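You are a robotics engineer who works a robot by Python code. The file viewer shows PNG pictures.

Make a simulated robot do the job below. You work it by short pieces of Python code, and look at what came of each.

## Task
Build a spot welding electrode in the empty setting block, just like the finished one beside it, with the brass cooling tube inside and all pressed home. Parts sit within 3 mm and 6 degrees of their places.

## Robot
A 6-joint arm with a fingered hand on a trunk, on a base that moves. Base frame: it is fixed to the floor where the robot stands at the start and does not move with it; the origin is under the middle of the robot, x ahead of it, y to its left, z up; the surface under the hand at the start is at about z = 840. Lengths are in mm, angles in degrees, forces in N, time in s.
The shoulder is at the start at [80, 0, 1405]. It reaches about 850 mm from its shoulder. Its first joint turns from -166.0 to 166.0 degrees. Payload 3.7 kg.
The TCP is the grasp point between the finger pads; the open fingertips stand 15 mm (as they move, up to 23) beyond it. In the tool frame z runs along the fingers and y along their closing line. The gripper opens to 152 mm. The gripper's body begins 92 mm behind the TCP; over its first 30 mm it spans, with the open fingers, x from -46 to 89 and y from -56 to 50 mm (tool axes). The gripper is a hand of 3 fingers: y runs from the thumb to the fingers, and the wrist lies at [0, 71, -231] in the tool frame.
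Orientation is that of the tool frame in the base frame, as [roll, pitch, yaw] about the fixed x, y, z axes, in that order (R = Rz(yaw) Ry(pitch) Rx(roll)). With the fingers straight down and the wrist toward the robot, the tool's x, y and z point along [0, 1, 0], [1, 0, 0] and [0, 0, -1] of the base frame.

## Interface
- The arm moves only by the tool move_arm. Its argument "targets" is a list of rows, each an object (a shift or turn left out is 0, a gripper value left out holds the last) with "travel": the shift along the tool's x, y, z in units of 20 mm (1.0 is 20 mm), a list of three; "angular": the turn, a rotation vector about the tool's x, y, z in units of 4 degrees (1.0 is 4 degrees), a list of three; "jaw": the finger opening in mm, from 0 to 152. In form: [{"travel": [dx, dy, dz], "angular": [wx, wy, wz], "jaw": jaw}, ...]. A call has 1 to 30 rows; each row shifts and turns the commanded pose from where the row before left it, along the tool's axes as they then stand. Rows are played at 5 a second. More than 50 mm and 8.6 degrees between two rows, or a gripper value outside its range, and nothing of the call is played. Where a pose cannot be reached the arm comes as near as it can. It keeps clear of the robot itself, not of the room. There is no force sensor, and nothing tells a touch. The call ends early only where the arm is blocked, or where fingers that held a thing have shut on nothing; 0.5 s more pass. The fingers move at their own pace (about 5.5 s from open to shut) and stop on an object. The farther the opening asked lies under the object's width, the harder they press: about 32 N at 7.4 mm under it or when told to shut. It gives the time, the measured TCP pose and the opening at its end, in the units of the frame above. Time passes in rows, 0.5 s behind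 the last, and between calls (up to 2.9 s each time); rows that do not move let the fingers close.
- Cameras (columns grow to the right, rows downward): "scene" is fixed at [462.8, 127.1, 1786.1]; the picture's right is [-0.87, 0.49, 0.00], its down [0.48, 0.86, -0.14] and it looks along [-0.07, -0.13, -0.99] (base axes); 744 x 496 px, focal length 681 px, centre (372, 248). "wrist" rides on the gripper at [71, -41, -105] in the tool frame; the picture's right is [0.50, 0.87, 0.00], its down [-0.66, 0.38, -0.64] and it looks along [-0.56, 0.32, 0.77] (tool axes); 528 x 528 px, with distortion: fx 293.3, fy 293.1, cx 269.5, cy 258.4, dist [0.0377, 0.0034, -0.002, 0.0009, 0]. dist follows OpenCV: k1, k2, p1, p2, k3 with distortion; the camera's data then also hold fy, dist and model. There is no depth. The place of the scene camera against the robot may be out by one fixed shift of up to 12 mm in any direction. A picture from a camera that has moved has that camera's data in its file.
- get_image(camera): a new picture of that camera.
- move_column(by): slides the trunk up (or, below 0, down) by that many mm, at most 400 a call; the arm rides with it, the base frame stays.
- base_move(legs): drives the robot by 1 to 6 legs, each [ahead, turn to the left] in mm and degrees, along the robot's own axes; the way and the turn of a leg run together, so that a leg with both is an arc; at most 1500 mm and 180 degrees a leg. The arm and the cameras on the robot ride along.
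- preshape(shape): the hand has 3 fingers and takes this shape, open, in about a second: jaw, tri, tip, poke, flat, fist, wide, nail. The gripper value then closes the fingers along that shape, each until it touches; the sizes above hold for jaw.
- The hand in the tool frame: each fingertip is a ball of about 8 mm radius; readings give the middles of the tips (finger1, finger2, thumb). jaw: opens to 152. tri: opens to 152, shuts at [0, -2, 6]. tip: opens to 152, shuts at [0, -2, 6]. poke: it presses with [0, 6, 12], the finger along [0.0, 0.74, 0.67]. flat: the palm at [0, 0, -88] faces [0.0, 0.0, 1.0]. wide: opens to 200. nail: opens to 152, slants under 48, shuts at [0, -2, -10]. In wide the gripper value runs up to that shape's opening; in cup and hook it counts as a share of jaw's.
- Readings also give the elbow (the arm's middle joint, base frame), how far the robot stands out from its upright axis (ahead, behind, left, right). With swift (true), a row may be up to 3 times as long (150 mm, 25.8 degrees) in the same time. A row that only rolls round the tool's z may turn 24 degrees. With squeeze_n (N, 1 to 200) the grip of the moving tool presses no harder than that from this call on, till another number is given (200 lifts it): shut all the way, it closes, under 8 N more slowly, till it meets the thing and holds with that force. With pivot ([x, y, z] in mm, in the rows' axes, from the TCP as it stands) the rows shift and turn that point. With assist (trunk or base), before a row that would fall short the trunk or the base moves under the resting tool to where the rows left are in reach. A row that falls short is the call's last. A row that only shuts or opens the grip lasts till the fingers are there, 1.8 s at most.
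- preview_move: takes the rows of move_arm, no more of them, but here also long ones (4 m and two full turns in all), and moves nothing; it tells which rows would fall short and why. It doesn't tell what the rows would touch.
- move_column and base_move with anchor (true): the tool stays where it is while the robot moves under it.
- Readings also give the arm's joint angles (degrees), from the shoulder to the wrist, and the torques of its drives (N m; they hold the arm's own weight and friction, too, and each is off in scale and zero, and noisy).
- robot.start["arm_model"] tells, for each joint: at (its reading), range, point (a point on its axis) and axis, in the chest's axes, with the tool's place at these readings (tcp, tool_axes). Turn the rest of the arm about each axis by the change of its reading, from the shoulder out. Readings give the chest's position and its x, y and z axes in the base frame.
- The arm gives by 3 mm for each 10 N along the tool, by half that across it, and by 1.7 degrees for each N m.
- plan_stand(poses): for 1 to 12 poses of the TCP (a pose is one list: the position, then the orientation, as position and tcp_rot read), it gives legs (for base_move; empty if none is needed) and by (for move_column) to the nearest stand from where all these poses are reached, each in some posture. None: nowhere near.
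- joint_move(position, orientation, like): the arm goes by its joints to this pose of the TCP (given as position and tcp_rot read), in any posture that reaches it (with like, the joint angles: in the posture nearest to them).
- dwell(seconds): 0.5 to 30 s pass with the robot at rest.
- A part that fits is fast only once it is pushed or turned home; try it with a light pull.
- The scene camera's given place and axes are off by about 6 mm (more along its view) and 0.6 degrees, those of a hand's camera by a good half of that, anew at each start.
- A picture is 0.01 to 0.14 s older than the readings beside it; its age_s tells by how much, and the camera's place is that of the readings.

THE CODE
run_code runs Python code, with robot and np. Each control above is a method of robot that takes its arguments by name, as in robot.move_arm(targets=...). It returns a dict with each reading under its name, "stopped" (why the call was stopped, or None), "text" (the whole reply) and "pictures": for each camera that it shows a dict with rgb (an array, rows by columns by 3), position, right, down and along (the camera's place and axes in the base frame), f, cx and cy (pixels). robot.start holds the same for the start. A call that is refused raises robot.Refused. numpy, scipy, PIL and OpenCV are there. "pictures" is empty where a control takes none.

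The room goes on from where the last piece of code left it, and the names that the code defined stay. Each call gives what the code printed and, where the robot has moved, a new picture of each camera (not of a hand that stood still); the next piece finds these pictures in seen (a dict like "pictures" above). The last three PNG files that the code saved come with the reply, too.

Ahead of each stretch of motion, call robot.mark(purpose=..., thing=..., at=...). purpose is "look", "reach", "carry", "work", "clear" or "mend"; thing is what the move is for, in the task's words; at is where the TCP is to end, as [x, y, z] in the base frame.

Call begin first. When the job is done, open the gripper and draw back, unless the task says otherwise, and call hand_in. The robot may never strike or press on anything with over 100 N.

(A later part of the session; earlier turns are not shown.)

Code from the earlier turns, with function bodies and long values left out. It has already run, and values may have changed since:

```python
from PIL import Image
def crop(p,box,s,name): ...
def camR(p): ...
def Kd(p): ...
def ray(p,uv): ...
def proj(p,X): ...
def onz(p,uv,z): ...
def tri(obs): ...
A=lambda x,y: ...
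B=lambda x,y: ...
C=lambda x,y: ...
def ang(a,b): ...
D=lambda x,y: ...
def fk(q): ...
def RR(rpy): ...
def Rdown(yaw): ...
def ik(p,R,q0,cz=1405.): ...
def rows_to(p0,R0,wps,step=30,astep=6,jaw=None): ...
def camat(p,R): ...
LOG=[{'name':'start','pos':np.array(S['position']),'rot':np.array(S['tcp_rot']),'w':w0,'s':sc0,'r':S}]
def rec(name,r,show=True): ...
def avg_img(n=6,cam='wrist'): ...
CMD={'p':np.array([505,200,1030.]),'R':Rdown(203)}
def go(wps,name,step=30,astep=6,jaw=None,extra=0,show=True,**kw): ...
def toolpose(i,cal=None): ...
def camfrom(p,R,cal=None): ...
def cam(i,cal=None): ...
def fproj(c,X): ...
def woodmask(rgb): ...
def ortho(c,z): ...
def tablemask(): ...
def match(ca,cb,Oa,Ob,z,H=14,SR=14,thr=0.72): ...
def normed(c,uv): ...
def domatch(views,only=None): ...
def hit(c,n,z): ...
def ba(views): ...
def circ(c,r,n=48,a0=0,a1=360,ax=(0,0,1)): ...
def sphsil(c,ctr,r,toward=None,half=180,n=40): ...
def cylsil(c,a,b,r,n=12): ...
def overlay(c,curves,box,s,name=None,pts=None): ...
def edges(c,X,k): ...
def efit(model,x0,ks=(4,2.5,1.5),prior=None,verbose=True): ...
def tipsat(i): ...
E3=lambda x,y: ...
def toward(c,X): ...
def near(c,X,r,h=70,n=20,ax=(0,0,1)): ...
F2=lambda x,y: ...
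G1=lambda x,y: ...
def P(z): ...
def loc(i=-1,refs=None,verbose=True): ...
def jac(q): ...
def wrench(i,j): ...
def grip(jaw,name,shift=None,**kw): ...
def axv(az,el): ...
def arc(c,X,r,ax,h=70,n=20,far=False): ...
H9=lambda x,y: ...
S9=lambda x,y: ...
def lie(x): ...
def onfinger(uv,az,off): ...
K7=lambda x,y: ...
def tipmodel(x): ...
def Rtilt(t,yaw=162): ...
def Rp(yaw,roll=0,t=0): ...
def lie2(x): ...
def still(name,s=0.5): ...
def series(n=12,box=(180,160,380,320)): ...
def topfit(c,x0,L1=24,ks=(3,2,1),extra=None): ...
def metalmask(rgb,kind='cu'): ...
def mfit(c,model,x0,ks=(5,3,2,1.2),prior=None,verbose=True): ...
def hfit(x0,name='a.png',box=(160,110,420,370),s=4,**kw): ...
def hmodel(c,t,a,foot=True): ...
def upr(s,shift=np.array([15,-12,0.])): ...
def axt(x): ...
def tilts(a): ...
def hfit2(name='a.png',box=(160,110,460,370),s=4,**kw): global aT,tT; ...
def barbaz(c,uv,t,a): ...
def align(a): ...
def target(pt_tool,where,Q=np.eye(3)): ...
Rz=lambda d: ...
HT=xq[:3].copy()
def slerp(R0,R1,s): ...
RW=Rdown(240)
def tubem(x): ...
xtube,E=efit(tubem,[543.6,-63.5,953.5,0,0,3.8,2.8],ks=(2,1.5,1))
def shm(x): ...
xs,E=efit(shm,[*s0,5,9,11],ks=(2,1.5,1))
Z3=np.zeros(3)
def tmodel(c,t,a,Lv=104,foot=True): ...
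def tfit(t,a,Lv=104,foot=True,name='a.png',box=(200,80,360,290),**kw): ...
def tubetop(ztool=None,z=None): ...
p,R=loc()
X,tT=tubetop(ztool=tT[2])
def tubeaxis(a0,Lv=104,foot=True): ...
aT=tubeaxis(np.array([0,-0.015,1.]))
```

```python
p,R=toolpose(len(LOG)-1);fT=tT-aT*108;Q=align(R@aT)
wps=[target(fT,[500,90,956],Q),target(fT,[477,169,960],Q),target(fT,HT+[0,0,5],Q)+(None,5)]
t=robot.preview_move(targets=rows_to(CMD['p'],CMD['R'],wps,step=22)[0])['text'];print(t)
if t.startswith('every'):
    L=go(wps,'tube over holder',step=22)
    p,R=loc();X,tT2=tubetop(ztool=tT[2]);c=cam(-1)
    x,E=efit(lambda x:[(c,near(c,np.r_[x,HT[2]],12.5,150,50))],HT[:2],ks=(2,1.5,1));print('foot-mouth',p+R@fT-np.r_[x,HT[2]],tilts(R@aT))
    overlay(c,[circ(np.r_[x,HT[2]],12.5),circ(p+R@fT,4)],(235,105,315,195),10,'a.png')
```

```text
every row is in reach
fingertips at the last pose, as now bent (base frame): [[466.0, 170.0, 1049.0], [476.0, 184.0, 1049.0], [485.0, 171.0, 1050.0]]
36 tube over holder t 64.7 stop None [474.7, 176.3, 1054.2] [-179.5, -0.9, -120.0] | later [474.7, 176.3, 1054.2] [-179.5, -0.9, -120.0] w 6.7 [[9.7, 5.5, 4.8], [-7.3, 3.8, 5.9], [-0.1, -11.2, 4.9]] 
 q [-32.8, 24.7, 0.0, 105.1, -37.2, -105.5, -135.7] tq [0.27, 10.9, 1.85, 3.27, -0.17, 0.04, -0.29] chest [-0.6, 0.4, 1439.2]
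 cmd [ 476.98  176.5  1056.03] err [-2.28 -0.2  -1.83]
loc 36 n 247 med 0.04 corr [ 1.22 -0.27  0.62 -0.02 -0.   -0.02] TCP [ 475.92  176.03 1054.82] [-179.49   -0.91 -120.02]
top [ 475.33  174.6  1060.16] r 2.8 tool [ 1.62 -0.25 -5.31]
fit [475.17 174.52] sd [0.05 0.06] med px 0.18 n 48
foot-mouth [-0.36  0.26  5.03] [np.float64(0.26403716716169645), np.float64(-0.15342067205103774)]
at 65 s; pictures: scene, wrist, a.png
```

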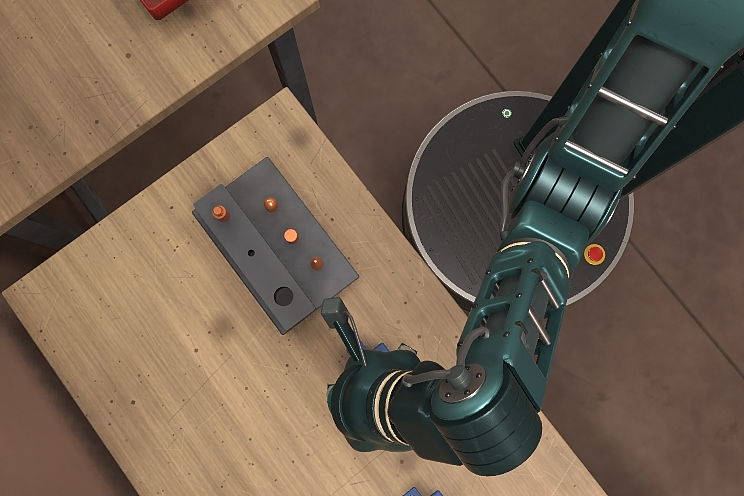

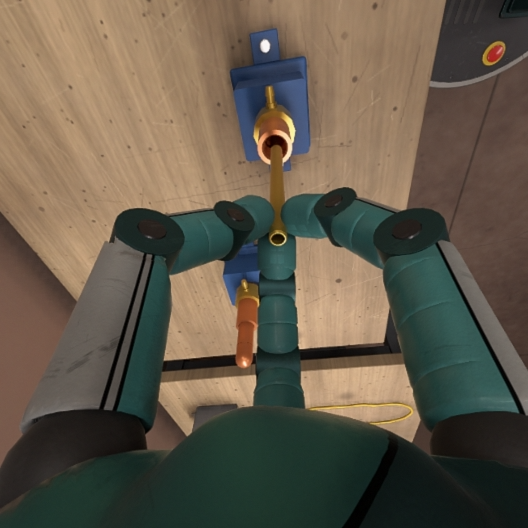

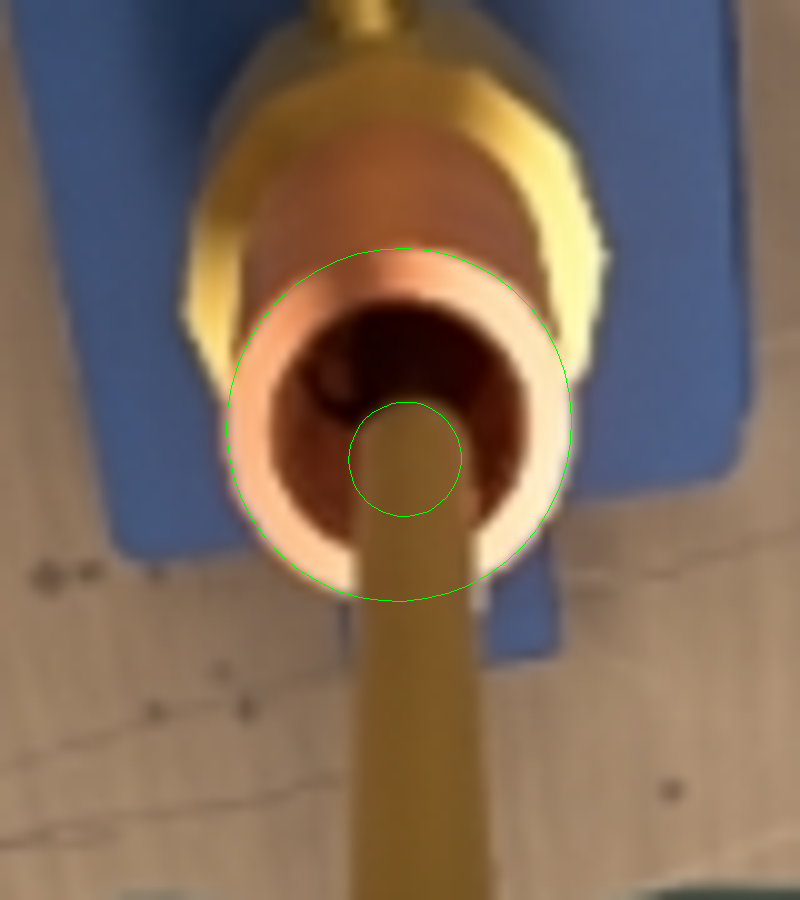

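```python
tT=tT2;p,R=toolpose(len(LOG)-1);fT=fT+R.T@[-0.75,-0.1,0];aT=(tT-fT)/np.linalg.norm(tT-fT);Q=align(R@aT)
HX=np.array([475.4,174.6])
robot.mark(purpose='work',thing='brass cooling tube',at=[476,176,965])
L=go([target(fT,[*HX,945],Q)+(None,7),target(fT,[*HX,915],Q)],'tube in 32',step=7.5)
p,R=loc();X,tT2=tubetop(ztool=tT[2])
if np.linalg.norm(tT2-tT)<0.5:
    L=go([target(fT,[*HX,875])],'tube in 72',step=6.7)
    p,R=loc();X,tT2=tubetop(ztool=tT[2])
print(wrench(len(LOG)-1,36)[1]);crop(cam(-1),(200,110,360,290),5,'a.png')
```

```text
37 tube in 32 t 66.4 stop None [476.4, 176.7, 1016.9] [-178.9, -0.5, -120.0] | later [476.4, 176.7, 1016.9] [-178.9, -0.5, -120.0] w 6.6 [[10.1, 6.1, 6.7], [-7.3, 3.8, 5.9], [-0.1, -11.2, 4.9]] 
 q [-33.1, 21.4, 0.0, 101.2, -36.7, -99.2, -130.8] tq [0.52, 10.1, 2.0, 3.1, -0.35, 0.07, -0.32] chest [-0.4, 0.4, 1439.2]
 cmd [ 477.11  176.49 1018.86] err [-0.71  0.21 -1.96]
loc 37 n 201 med 0.04 corr [ 0.67  0.54  0.34 -0.02 -0.07 -0.08] TCP [ 477.07  177.24 1017.24] [-178.83   -0.48 -120.08]
top [ 476.27  175.72 1022.55] r 2.81 tool [ 1.76 -0.18 -5.29]
38 tube in 72 t 68.1 stop None [475.2, 174.1, 978.8] [-178.8, -0.5, -120.0] | later [475.2, 174.1, 978.8] [-178.8, -0.5, -120.0] w 6.2 [[9.8, 5.8, 4.2], [-7.3, 3.8, 5.9], [-0.1, -11.2, 4.9]] 
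 q [-32.9, 18.6, 0.0, 96.5, -36.1, -93.0, -126.5] tq [0.12, 10.64, 2.33, 3.21, -0.43, -0.06, -0.31] chest [-0.4, 0.4, 1439.2]
 cmd [475.89 175.13 979.26] err [-0.69 -1.03 -0.46]
loc 38 n 183 med 0.04 corr [ 0.58  0.48 -0.85  0.03 -0.01 -0.07] TCP [475.78 174.58 977.95] [-178.8    -0.47 -120.07]
top [475.12 172.89 983.26] r 2.87 tool [ 1.84 -0.39 -5.29]
[ 0.68  0.26 -0.23]
at 68 s; pictures: scene, wrist, a.png
```

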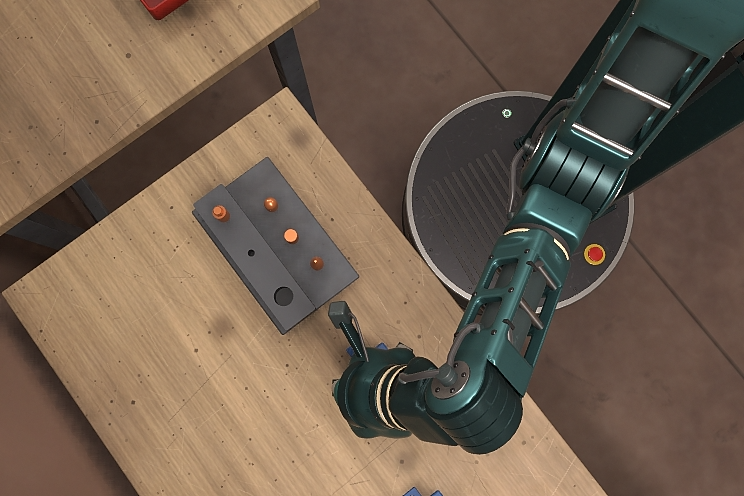

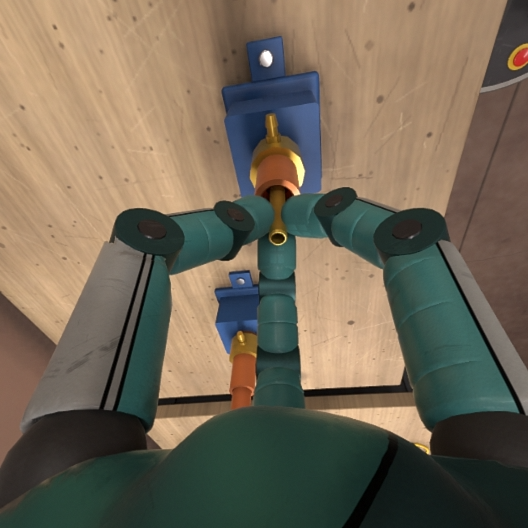

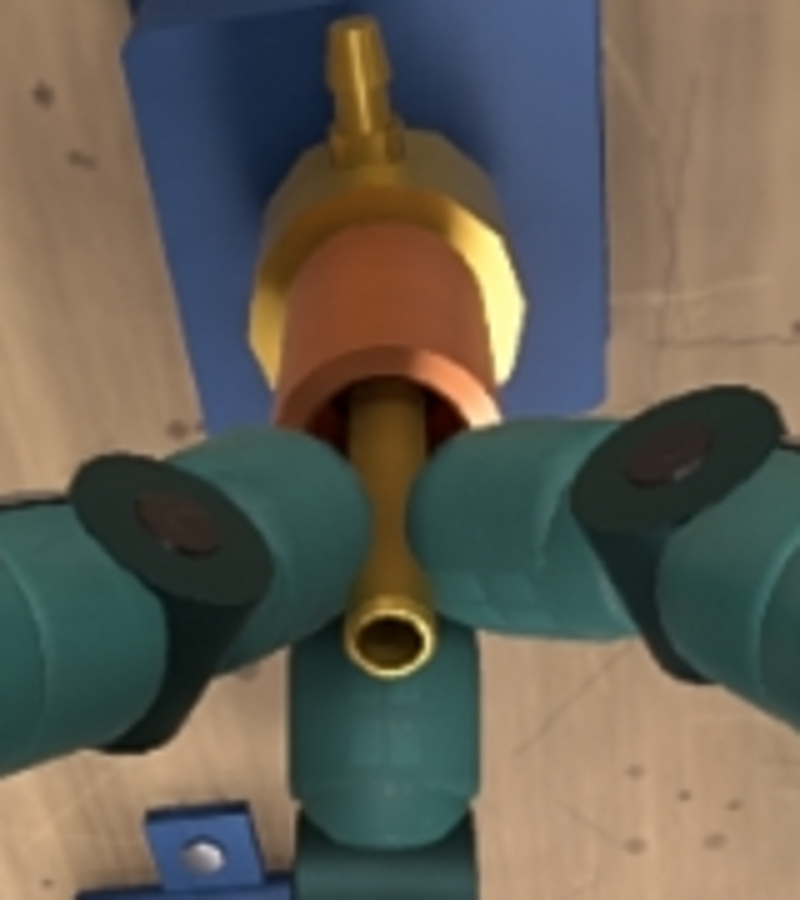

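```python
tT=tT2
L=go([target(tT,[HX[0],HX[1]-0.3,969.3])],'tube in 86',step=3.5)
p,R=loc();X,tT2=tubetop(ztool=tT[2]);print(wrench(len(LOG)-1,38)[1]);crop(cam(-1),(200,110,360,290),5,'a.png')
```

```text
39 tube in 86 t 69.6 stop None [475.4, 176.5, 965.3] [-178.8, -0.5, -120.0] | later [475.4, 176.5, 965.3] [-178.8, -0.5, -120.0] w 6.2 [[9.8, 5.8, 4.2], [-7.3, 3.8, 5.9], [-0.1, -11.2, 4.9]] 
 q [-33.1, 18.2, 0.0, 94.1, -36.2, -90.9, -124.6] tq [-0.16, 10.15, 1.3, 3.09, -0.39, 0.03, -0.34] chest [-0.4, 0.4, 1439.2]
 cmd [476.18 176.54 965.3 ] err [-0.78 -0.04  0.  ]
loc 39 n 180 med 0.04 corr [ 0.59  0.47 -0.89  0.01 -0.01 -0.07] TCP [475.99 176.97 964.41] [-178.8    -0.48 -120.07]
top [475.47 175.65 969.7 ] r 2.82 tool [ 1.44 -0.33 -5.27]
[ 0.35 -0.36  0.77]
at 70 s; pictures: scene, wrist, a.png
```

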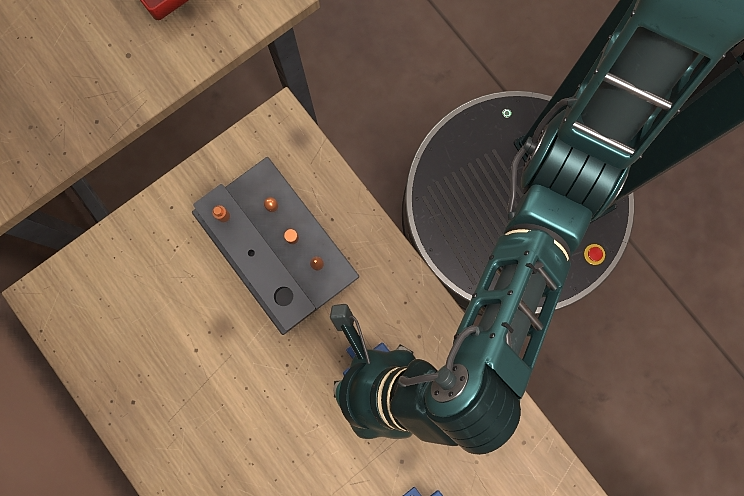

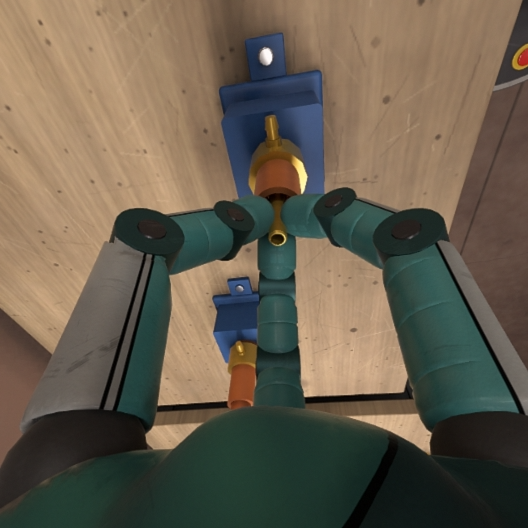

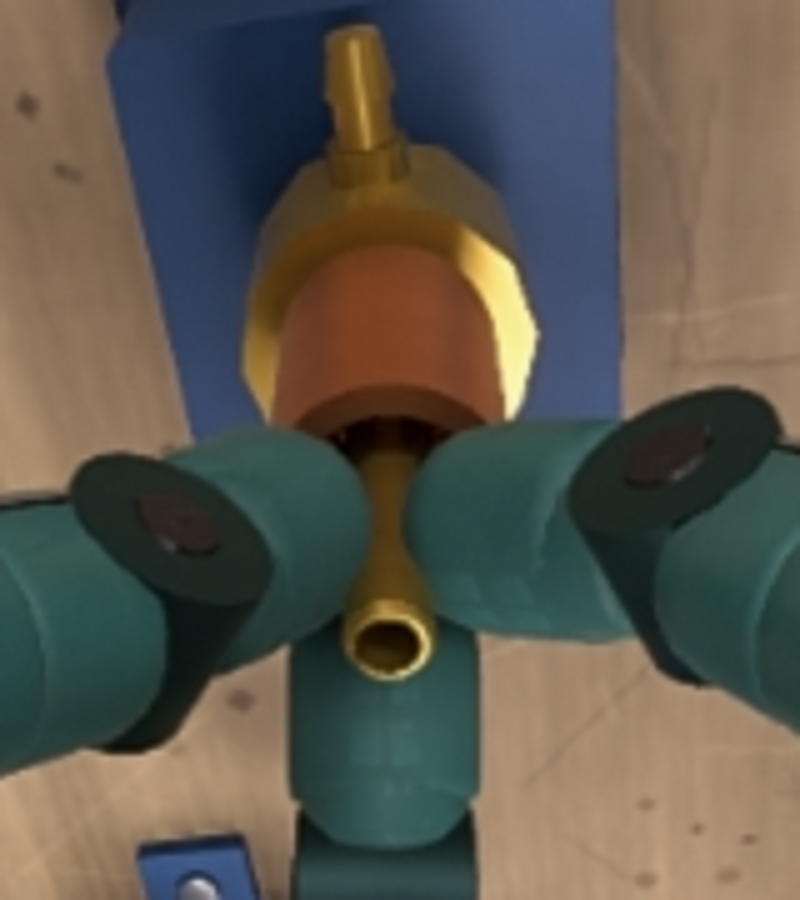

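```python
def tubez(y=None):
    c=cam(-1);p,R=toolpose(len(LOG)-1)
    best=None
    for z0 in np.arange(955,975,1.5):
        try:x,E=efit(lambda x:[(c,circ([x[0],HX[1] if y is None else y,x[1]],2.87,32))],[HX[0],z0],ks=(1.5,1),verbose=False)
        except Exception:continue
        uv=fproj(c,[x[0],HX[1] if y is None else y,x[1]])[0];ring=fproj(c,circ([x[0],HX[1] if y is None else y,x[1]],3.4,32)).astype(int);inn=fproj(c,circ([x[0],HX[1] if y is None else y,x[1]],2.2,32)).astype(int)
        sc=np.percentile(c['rgb'][ring[:,1],ring[:,0],0].astype(float)-c['rgb'][inn[:,1],inn[:,0],0],25)
        if best is None or sc>best[0]:best=(sc,x)
    print('tube top x,z (on the holder axis in y)',best);return best[1]
L=go([(CMD['p']+[0,-0.6,-3],CMD['R'])],'tube push',step=3.1)
p,R=loc();X,tT2=tubetop(ztool=tT[2]);tubez();print(wrench(len(LOG)-1,38)[1]);crop(cam(-1),(200,110,360,290),5,'a.png')
```

```text
40 tube push t 70.3 stop None [475.7, 175.9, 963.7] [-178.8, -0.4, -120.1] | later [475.7, 175.9, 963.7] [-178.8, -0.4, -120.1] w 6.3 [[9.8, 5.8, 4.2], [-7.3, 3.8, 5.9], [-0.1, -11.2, 4.9]] 
 q [-33.0, 18.0, 0.0, 94.0, -36.1, -90.6, -124.5] tq [-0.07, 8.62, 2.02, 2.52, -0.37, -0.35, -0.37] chest [-0.9, 0.4, 1439.2]
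 cmd [476.18 175.94 962.3 ] err [-0.48 -0.04  1.4 ]
loc 40 n 174 med 0.04 corr [ 0.16  0.2  -0.61  0.01 -0.07  0.02] TCP [475.86 176.1  963.09] [-178.75   -0.36 -120.08]
top [475.34 174.62 968.38] r 2.81 tool [ 1.57 -0.4  -5.27]
tube top x,z (on the holder axis in y) (np.float64(68.0), array([475.34, 968.41]))
[1.84 0.56 2.18]
at 70 s; pictures: scene, wrist, a.png
```

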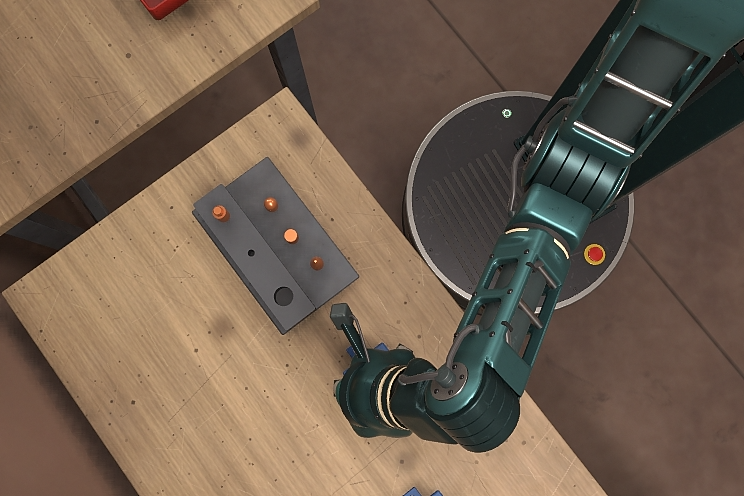

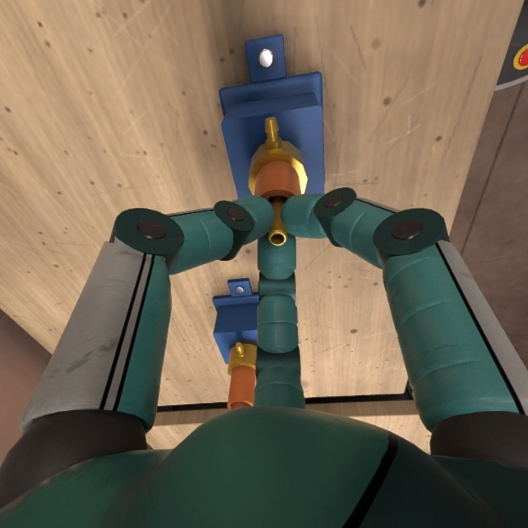

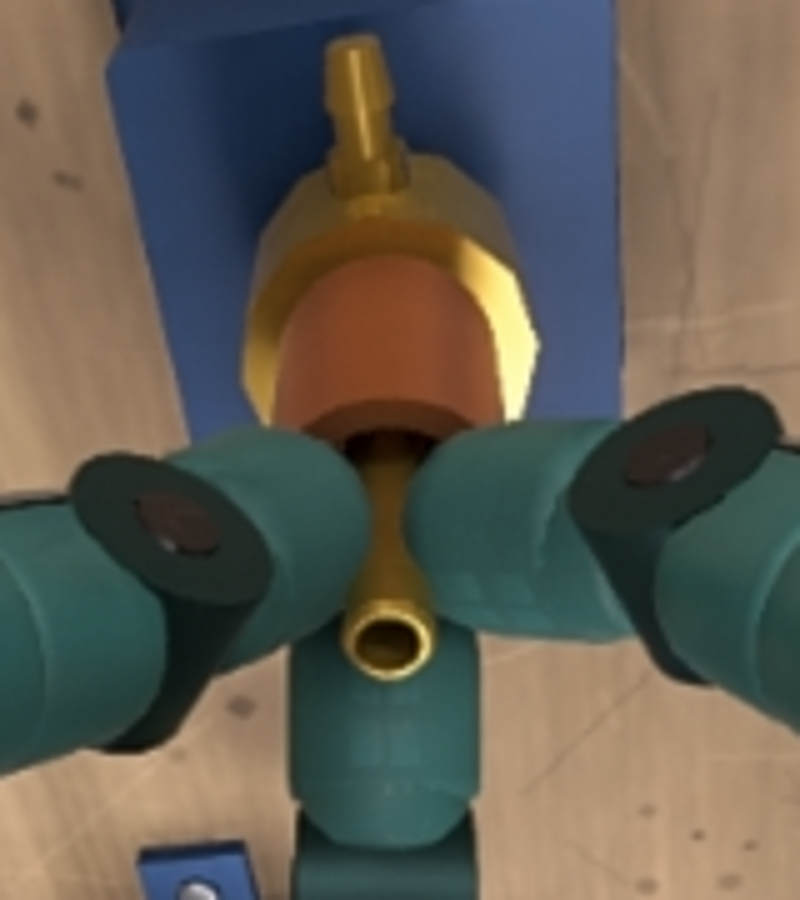

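```python
robot.mark(purpose='clear',thing='brass cooling tube',at=[476,176,965])
L=grip(22,'release tube',shift=[0,0,3])
p,R=loc();tubez();crop(cam(-1),(200,110,360,290),5,'a.png')
```

```text
41 release tube t 71.7 stop None [475.1, 175.9, 964.2] [-178.8, -0.5, -120.0] | later [475.1, 175.9, 964.2] [-178.8, -0.5, -120.0] w 21.8 [[16.1, 9.0, 6.5], [-16.1, 8.9, 6.0], [0.2, -18.4, 5.8]] 
 q [-33.0, 18.1, 0.0, 94.3, -36.2, -90.9, -124.8] tq [-0.04, 10.43, 1.91, 3.07, -0.49, -0.05, -0.3] chest [-0.5, 0.4, 1439.2]
loc 41 n 171 med 0.04 corr [ 0.71  0.05  0.41  0.03 -0.04 -0.08] TCP [475.81 175.95 964.61] [-178.78   -0.45 -120.08]
tube top x,z (on the holder axis in y) (np.float64(110.25), array([475.15, 964.9 ]))
at 72 s; pictures: scene, wrist, a.png
```

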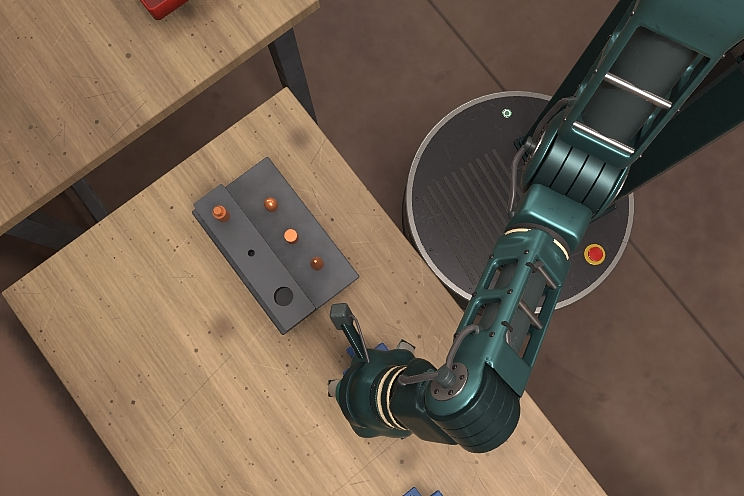

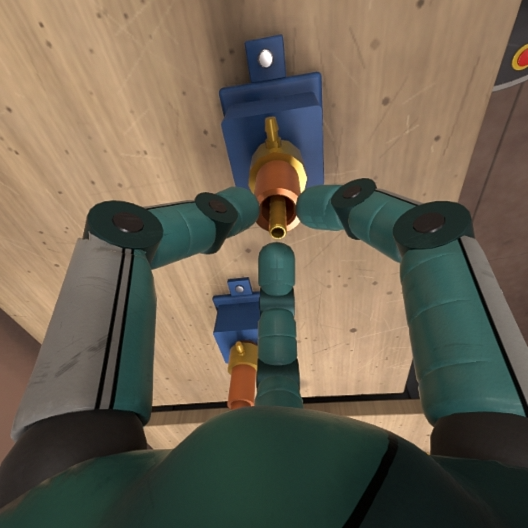

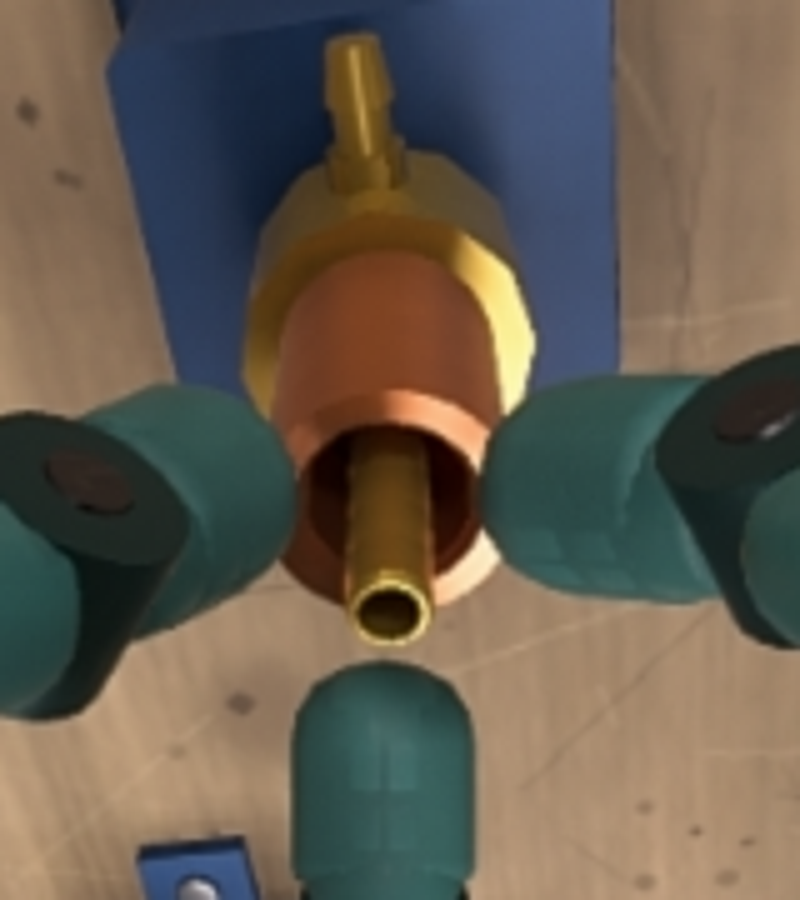

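```python
robot.mark(purpose='work',thing='brass cooling tube',at=[475.5,175,967])
L=grip(0,'regrip tube',shift=[-0.3,-1.0,2.5],squeeze_n=8)
p,R=loc();tubez();i0=len(LOG)-1;pn=CMD['p'].copy();im1=crop(cam(-1),(220,160,340,270),5,'a.png')
L=go([(pn+[0,0,-14],CMD['R'])],'press tube',step=3.5)
p,R=loc();tubez();print(wrench(len(LOG)-1,i0));im2=crop(cam(-1),(220,160,340,270),5,'a.png')
Image.fromarray(np.hstack([im1,im2])).save('a.png')
```

```text
42 regrip tube t 73.5 stop None [476.0, 174.3, 967.0] [-178.8, -0.5, -120.0] | later [476.0, 174.3, 967.0] [-178.8, -0.5, -120.0] w 4.2 [[8.0, 4.6, 5.5], [-8.3, 5.2, 5.9], [-0.4, -10.6, 6.1]] 
 q [-32.9, 18.0, 0.0, 94.9, -36.1, -91.3, -125.2] tq [-0.28, 10.3, 2.42, 3.77, -0.35, -0.04, -0.28] chest [-0.3, 0.5, 1439.2]
loc 42 n 177 med 0.04 corr [-0.27  0.32 -0.18  0.02  0.01 -0.07] TCP [475.73 174.62 966.82] [-178.82   -0.49 -120.07]
tube top x,z (on the holder axis in y) (np.float64(67.25), array([475.43, 966.61]))
43 press tube t 74.6 stop None [475.8, 174.7, 962.4] [-178.3, 0.0, -120.0] | later [475.8, 174.7, 962.4] [-178.3, 0.0, -120.0] w 6.3 [[7.6, 4.9, 4.5], [-7.8, 5.6, 4.7], [0.7, -9.0, 5.4]] 
 q [-33.0, 17.8, 0.0, 93.7, -36.3, -89.7, -124.0] tq [-0.3, 2.37, 2.56, -2.2, 0.83, -0.74, -0.2] chest [-2.7, -0.9, 1439.6]
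 cmd [475.88 174.94 953.8 ] err [-0.08 -0.24  8.6 ]
loc 43 n 173 med 0.04 corr [ 0.55  0.25 -0.22  0.02 -0.06 -0.12] TCP [476.35 174.95 962.18] [-178.26    0.05 -120.12]
tube top x,z (on the holder axis in y) (np.float64(70.75), array([476.15, 966.44]))
(array([-2.29, -1.58, 20.57,  0.37, -0.28,  0.2 ]), array([-1.43, -0.57, 20.55]))
at 75 s; pictures: scene, wrist, a.png
```

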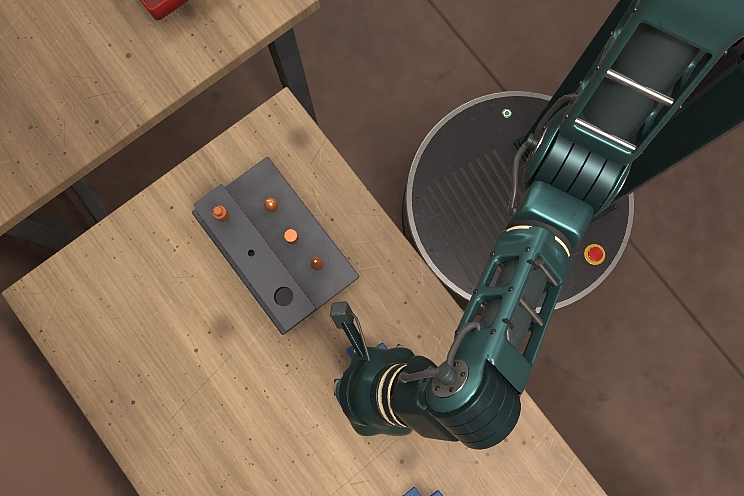

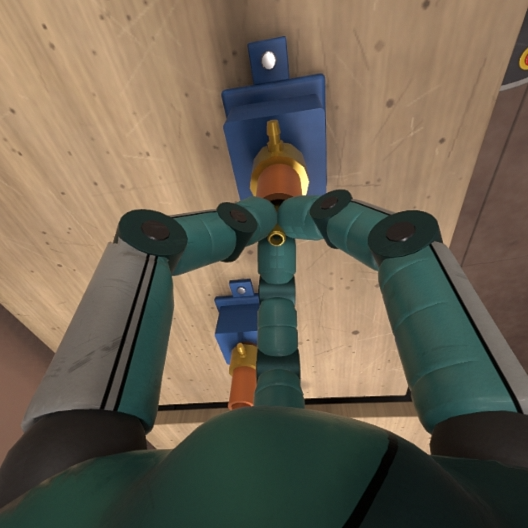

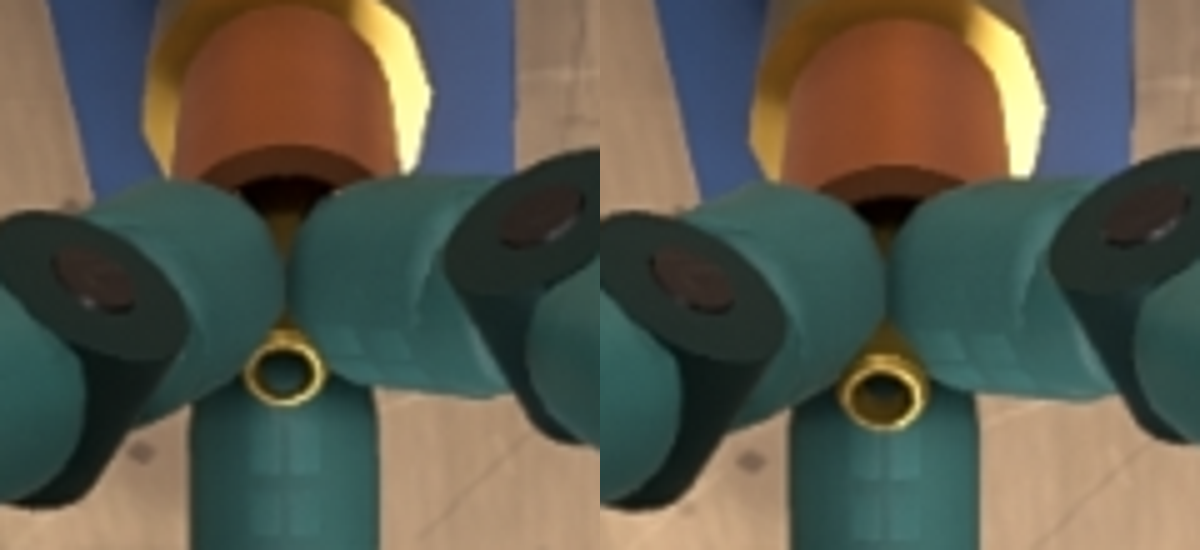

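```python
L=go([(pn+[0,0,1],CMD['R'])],'pull tube',step=5)
p,R=loc();tubez();print(wrench(len(LOG)-1,i0));c=cam(-1)
def holderz():
    c=cam(-1);x,E=efit(lambda x:[(c,near(c,np.r_[x[0],x[1],x[2]],12.5,35,14)),(c,near(c,np.r_[x[0],x[1],x[2]-34],12.5,70))],[*HX,947.3],ks=(3,1.5,1),prior=lambda x:[(x[1]-HX[1])/0.05]);return x
x=holderz();overlay(c,[near(c,x,12.5),near(c,x-[0,0,34],12.5)],(220,110,340,270),6,'a.png')
```

```text
44 pull tube t 75.5 stop None [474.3, 174.2, 966.8] [-178.8, -0.3, -120.0] | later [474.3, 174.2, 966.8] [-178.8, -0.3, -120.0] w 5.9 [[7.6, 4.9, 4.5], [-8.4, 5.1, 4.4], [-0.1, -10.0, 5.1]] 
 q [-33.0, 18.0, 0.0, 95.1, -36.1, -91.4, -125.2] tq [0.21, 10.45, 1.67, 3.25, -0.44, -0.11, -0.39] chest [0.5, 0.6, 1440.3]
 cmd [475.88 174.94 968.8 ] err [-1.58 -0.74 -2.  ]
loc 44 n 180 med 0.04 corr [ 0.7   0.6   0.09 -0.12  0.06 -0.08] TCP [475.   174.8  966.89] [-178.79   -0.43 -120.08]
tube top x,z (on the holder axis in y) (np.float64(45.5), array([474.97, 969.39]))
(array([-2.8 , -0.3 ,  0.86,  0.26, -0.63,  0.12]), array([-1.35,  0.52,  1.17]))
fit [475.17 174.6  946.75] sd [0.06 0.05 0.14] med px 0.1 n 34
at 76 s; pictures: scene, wrist, a.png
```

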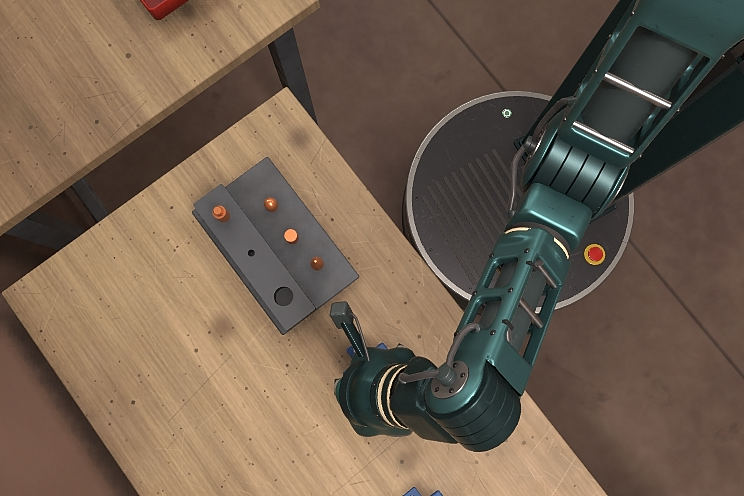

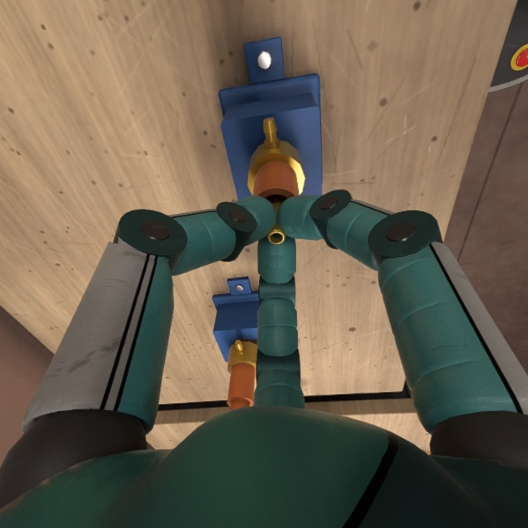

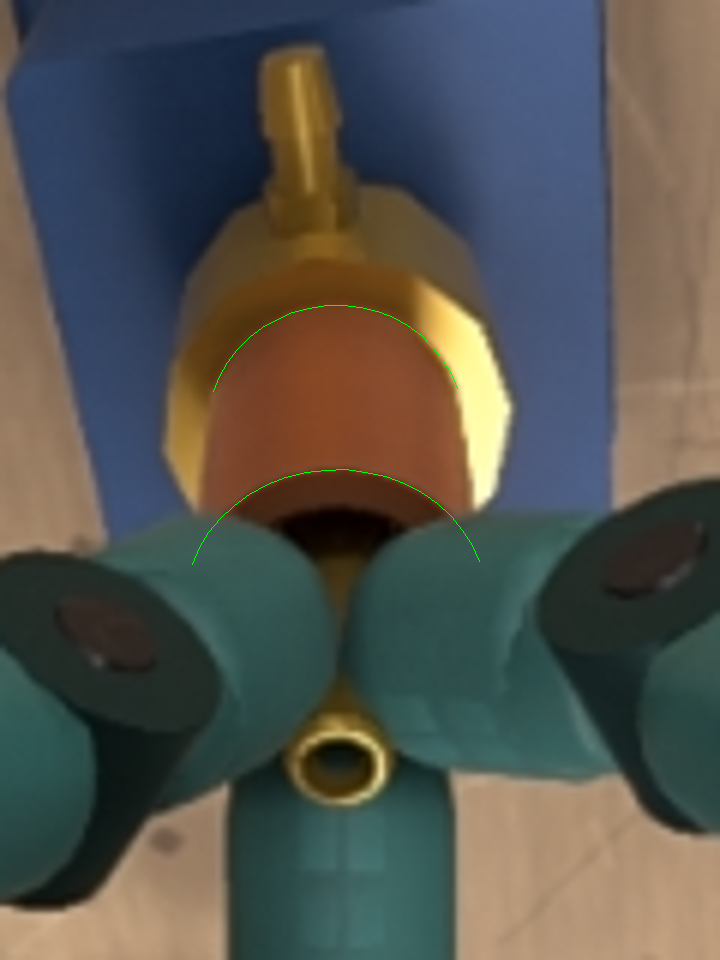

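```python
robot.mark(purpose='work',thing='brass cooling tube',at=[475.5,175,963])
L=go([(pn+[0,0,-7],CMD['R'])],'seat tube',step=4.1)
robot.mark(purpose='clear',thing='brass cooling tube',at=[475.5,175,1000])
L=grip(36,'release tube')
p,R=loc();tubez()
robot.mark(purpose='reach',thing='electrode shank',at=[552.7,-128,891])
wps=[(pn+[0,0,28],CMD['R'],None,12),([485,140,1003],RW),([548,-110,955],RW,None,36),([553.3,-128,932],RW,None,12)]
t=robot.preview_move(targets=rows_to(CMD['p'],CMD['R'],wps+[([553,-128,880],RW)])[0])['text'];print(t)
if t.startswith('every'):
    L=go(wps,'above shank');p,R=loc();c=cam(-1)
    overlay(c,[circ(xs[:3],5),circ(xs[:3]-[0,0,9.8],9),near(c,np.r_[xs[:2],865.5],9)],(220,140,340,270),6,'b.png')
    ims2,_=avg_img(6,'scene');crop(ims2,(345,345,415,425),12,'a.png')
```

```text
45 seat tube t 76.2 stop None [475.0, 174.7, 963.1] [-178.8, -0.4, -120.0] | later [475.0, 174.7, 963.1] [-178.8, -0.4, -120.0] w 5.9 [[7.6, 4.9, 4.5], [-8.4, 5.1, 4.4], [-0.1, -10.0, 5.1]] 
 q [-32.9, 17.9, 0.0, 94.1, -36.1, -90.5, -124.6] tq [0.21, 8.51, 1.95, 1.83, -0.15, -0.23, -0.33] chest [-1.2, 0.9, 1440.3]
 cmd [475.88 174.94 960.8 ] err [-0.88 -0.24  2.3 ]
46 release tube t 77.7 stop None [475.1, 175.2, 959.4] [-178.8, -0.4, -120.0] | later [475.1, 175.2, 959.4] [-178.8, -0.4, -120.0] w 37.2 [[24.2, 13.5, 5.6], [-23.4, 14.1, 7.1], [-0.1, -25.8, 5.9]] 
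 q [-32.9, 17.7, 0.0, 93.8, -36.1, -90.2, -124.3] tq [0.21, 9.93, 2.02, 3.66, -0.38, -0.11, -0.28] chest [0.3, -0.8, 1439.7]
loc 46 n 140 med 0.05 corr [ 0.07 -0.46  0.45 -0.07  0.03 -0.08] TCP [475.17 174.74 959.85] [-178.79   -0.47 -120.08]
tube top x,z (on the holder axis in y) (np.float64(104.75), array([475.27, 964.85]))
every row is in reach
fingertips at the last pose, as now bent (base frame): [[528.0, -141.0, 873.0], [552.0, -100.0, 874.0], [574.0, -141.0, 874.0]]
47 above shank t 81.3 stop None [552.7, -129.0, 931.9] [-180.0, 0.2, -120.2] | later [552.7, -129.0, 931.9] [-180.0, 0.2, -120.2] w 36.9 [[23.2, 12.6, 6.8], [-23.2, 13.1, 6.1], [-0.1, -25.8, 5.9]] 
 q [12.8, 21.6, 0.0, 81.8, -12.0, -65.1, -161.4] tq [-0.13, 11.32, 1.82, 3.84, -0.15, 0.1, -0.31] chest [0.4, -1.1, 1441.3]
 cmd [ 553.3 -128.   932. ] err [-0.6 -1.  -0.1]
loc 47 n 171 med 0.08 corr [ 0.18 -0.   -0.54 -0.04 -0.04  0.12] TCP [ 552.88 -129.    931.36] [-179.95    0.18 -120.08]
at 81 s; pictures: scene, wrist, b.png, a.png
```

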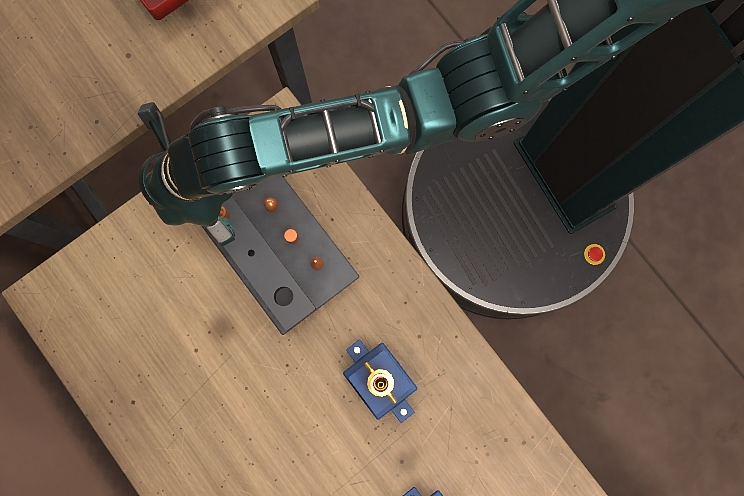

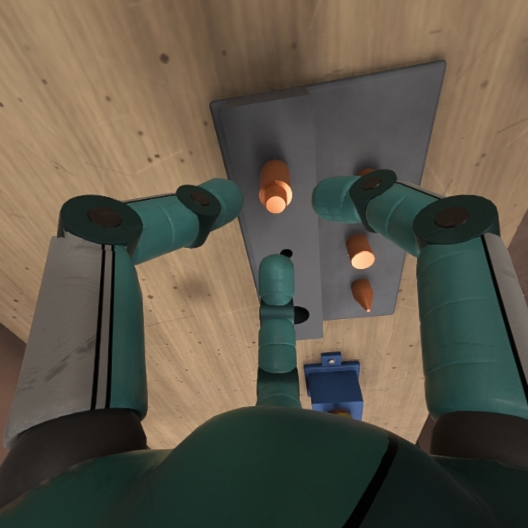

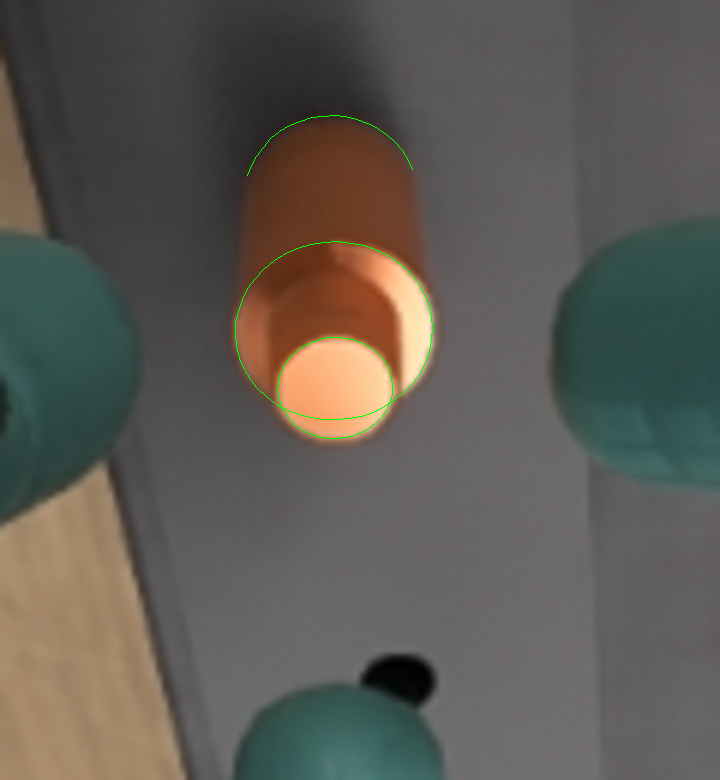

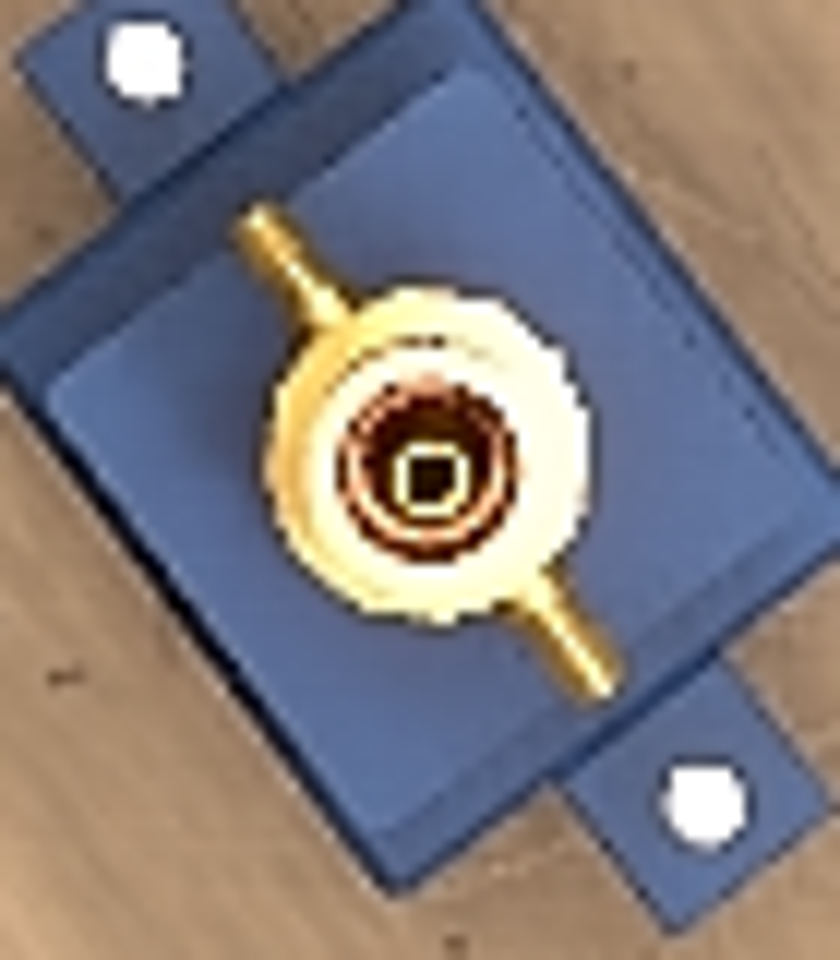

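```python
robot.mark(purpose='reach',thing='electrode shank',at=[552.7,-128,891])
L=go([target(Z3,[xs[0],xs[1],918]),target(Z3,[xs[0],xs[1],891])],'at shank',step=9.5)
p,R=loc();print(p-xs[:3])
if np.linalg.norm(p[:2]-xs[:2])<2 and abs(p[2]-891)<2:
    d=np.r_[xs[:2]-p[:2],0]*0.6
    L=grip(0,'grip shank',shift=d if np.linalg.norm(d)>0.5 else None,squeeze_n=8);p,R=loc()
def smodel(c,t,a,low=False):
    P=lambda s:t-a*s
    m=[(c,circ(t,5.05,32,ax=a)),(c,arc(c,P(9.8),9.04,a,110,30)),(c,arc(c,P(37.9),9.04,a,55,14))]
    return m
def sfit(t,a,zprior,name='a.png',ks=(3,2,1),zs=0.05,extra=()):
    c=cam(-1);p,R=toolpose(len(LOG)-1)
    x,E=efit(lambda x:smodel(c,x[:3],axt(x)),[*t,*tilts(a)],ks=ks,prior=lambda x:[(x[2]-zprior)/zs]);a=axt(x)
    print('top in tool',R.T@(x[:3]-p),'axis',R.T@a*100,'foot',x[:3]-a*58)
    overlay(c,[X for _,X in smodel(c,x[:3],a)]+list(extra),(220,140,340,290),6,name,np.vstack([e[0][e[2]] for e in E]));return x,R.T@(x[:3]-p),R.T@a
x,tT,aT=sfit(xs[:3],np.array([0,0,1.]),xs[2],ks=(4,2,1))
```

```text
48 at shank t 82.8 stop None [552.2, -126.0, 892.3] [-179.9, 0.1, -120.1] | later [552.2, -126.0, 892.3] [-179.9, 0.1, -120.1] w 36.9 [[23.2, 12.6, 6.8], [-23.2, 13.1, 6.1], [-0.1, -25.8, 5.9]] 
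 q [12.5, 21.4, 0.0, 73.3, -13.3, -56.5, -158.9] tq [0.1, 10.93, 1.97, 3.53, -0.16, 0.24, -0.26] chest [-0.1, -0.3, 1441.5]
 cmd [ 553.17 -126.97  891.64] err [-0.97  0.97  0.66]
loc 48 n 80 med 0.06 corr [ 0.65 -0.62 -1.49 -0.03 -0.12  0.03] TCP [ 552.85 -126.62  890.81] [-179.78    0.13 -120.07]
[  0.11   1.35 -12.48]
49 grip shank t 84.6 stop None [552.4, -127.2, 890.3] [-180.0, 0.1, -120.1] | later [552.4, -127.2, 890.3] [-180.0, 0.1, -120.1] w 14.2 [[12.1, 8.1, 5.7], [-13.0, 7.2, 6.3], [-0.4, -16.0, 6.0]] 
 q [12.7, 21.3, 0.0, 73.2, -13.3, -56.4, -159.0] tq [-0.24, 11.66, 2.29, 4.04, -0.03, 0.29, -0.27] chest [-0.2, -0.4, 1441.5]
loc 49 n 71 med 0.07 corr [-0.22 -0.21 -0.72 -0.06 -0.14  0.04] TCP [ 552.18 -127.41  889.58] [-179.85    0.12 -120.06]
fit [ 553.51 -127.07  903.3     0.08   -0.17] sd [0.04 0.05 0.05 0.22 0.14] med px 0.15 n 72
top in tool [ -0.98  -1.01 -13.71] axis [  -0.01   -0.53 -100.  ] foot [ 553.43 -126.9   845.3 ]
at 85 s; pictures: scene, wrist, a.png
```

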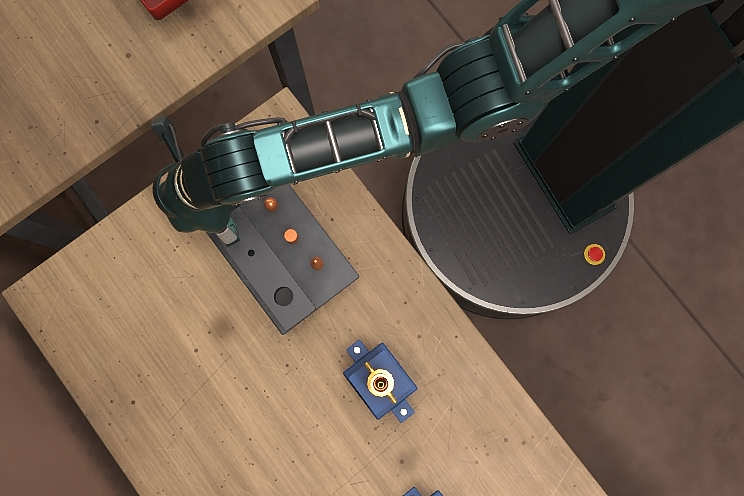

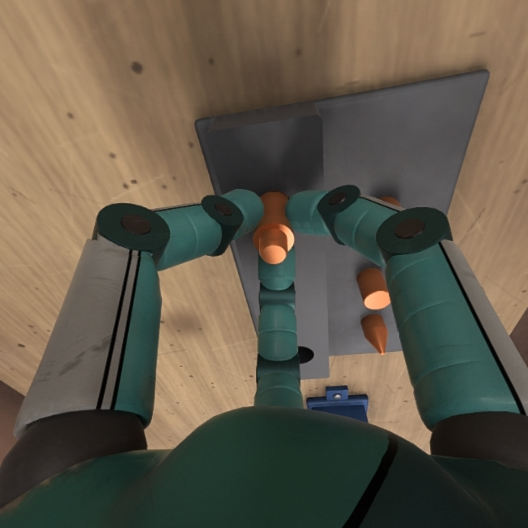

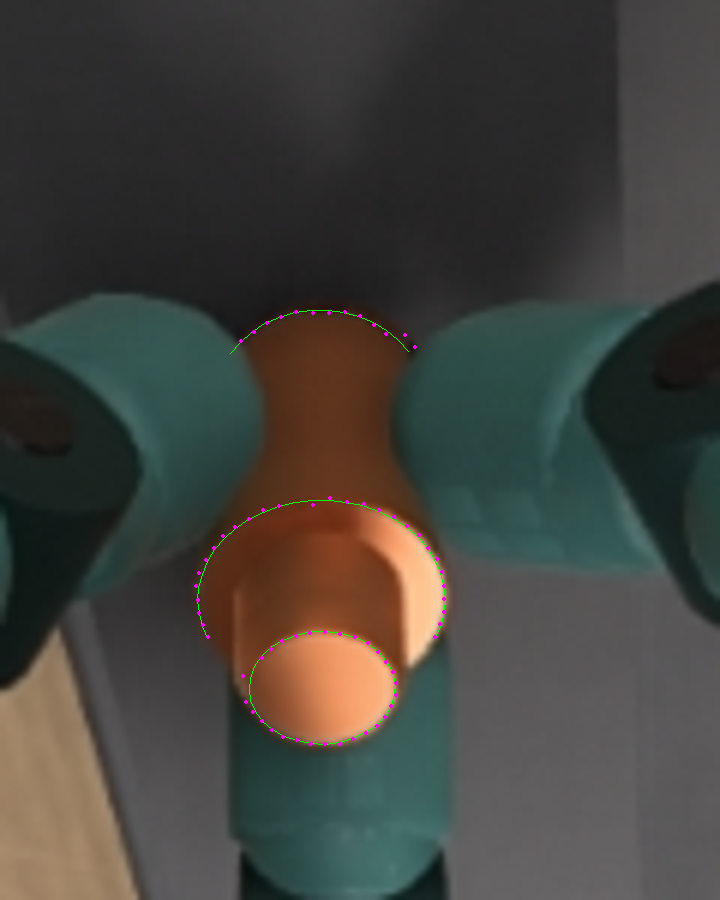

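```python
robot.mark(purpose='carry',thing='electrode shank',at=[475,174.6,972])
L=go([(CMD['p']+[-0.3,-0.3,34],CMD['R'])],'shank out',step=8.6)
p,R=loc();t=p+R@tT
x,tT2,aT2=sfit(t,R@aT,t[2],extra=[near(cam(-1),t-R@aT*58,7.3,70)])
crop(cam(-1),(235,140,315,230),11,'b.png')
```

```text
50 shank out t 85.8 stop None [551.2, -128.2, 925.7] [-179.9, 0.1, -120.1] | later [551.2, -128.2, 925.7] [-179.9, 0.1, -120.1] w 14.1 [[11.1, 7.3, 5.8], [-13.0, 7.2, 6.3], [-0.4, -16.0, 6.0]] 
 q [12.8, 21.3, 0.0, 80.8, -12.2, -63.7, -161.1] tq [0.42, 12.0, 1.92, 3.47, -0.05, 0.16, -0.36] chest [-0.1, -0.4, 1441.5]
 cmd [ 552.8  -128.08  925.64] err [-1.6  -0.12  0.06]
loc 50 n 134 med 0.08 corr [ 0.87 -0.23 -0.74 -0.03 -0.16  0.06] TCP [ 552.07 -128.43  924.96] [-179.75    0.16 -120.04]
fit [ 553.19 -128.14  938.7    -0.15    0.3 ] sd [0.04 0.05 0.05 0.32 0.46] med px 0.12 n 62
top in tool [ -0.85  -0.89 -13.73] axis [  -0.6     0.06 -100.  ] foot [ 553.35 -128.45  880.7 ]
at 86 s; pictures: scene, wrist, a.png, b.png
```

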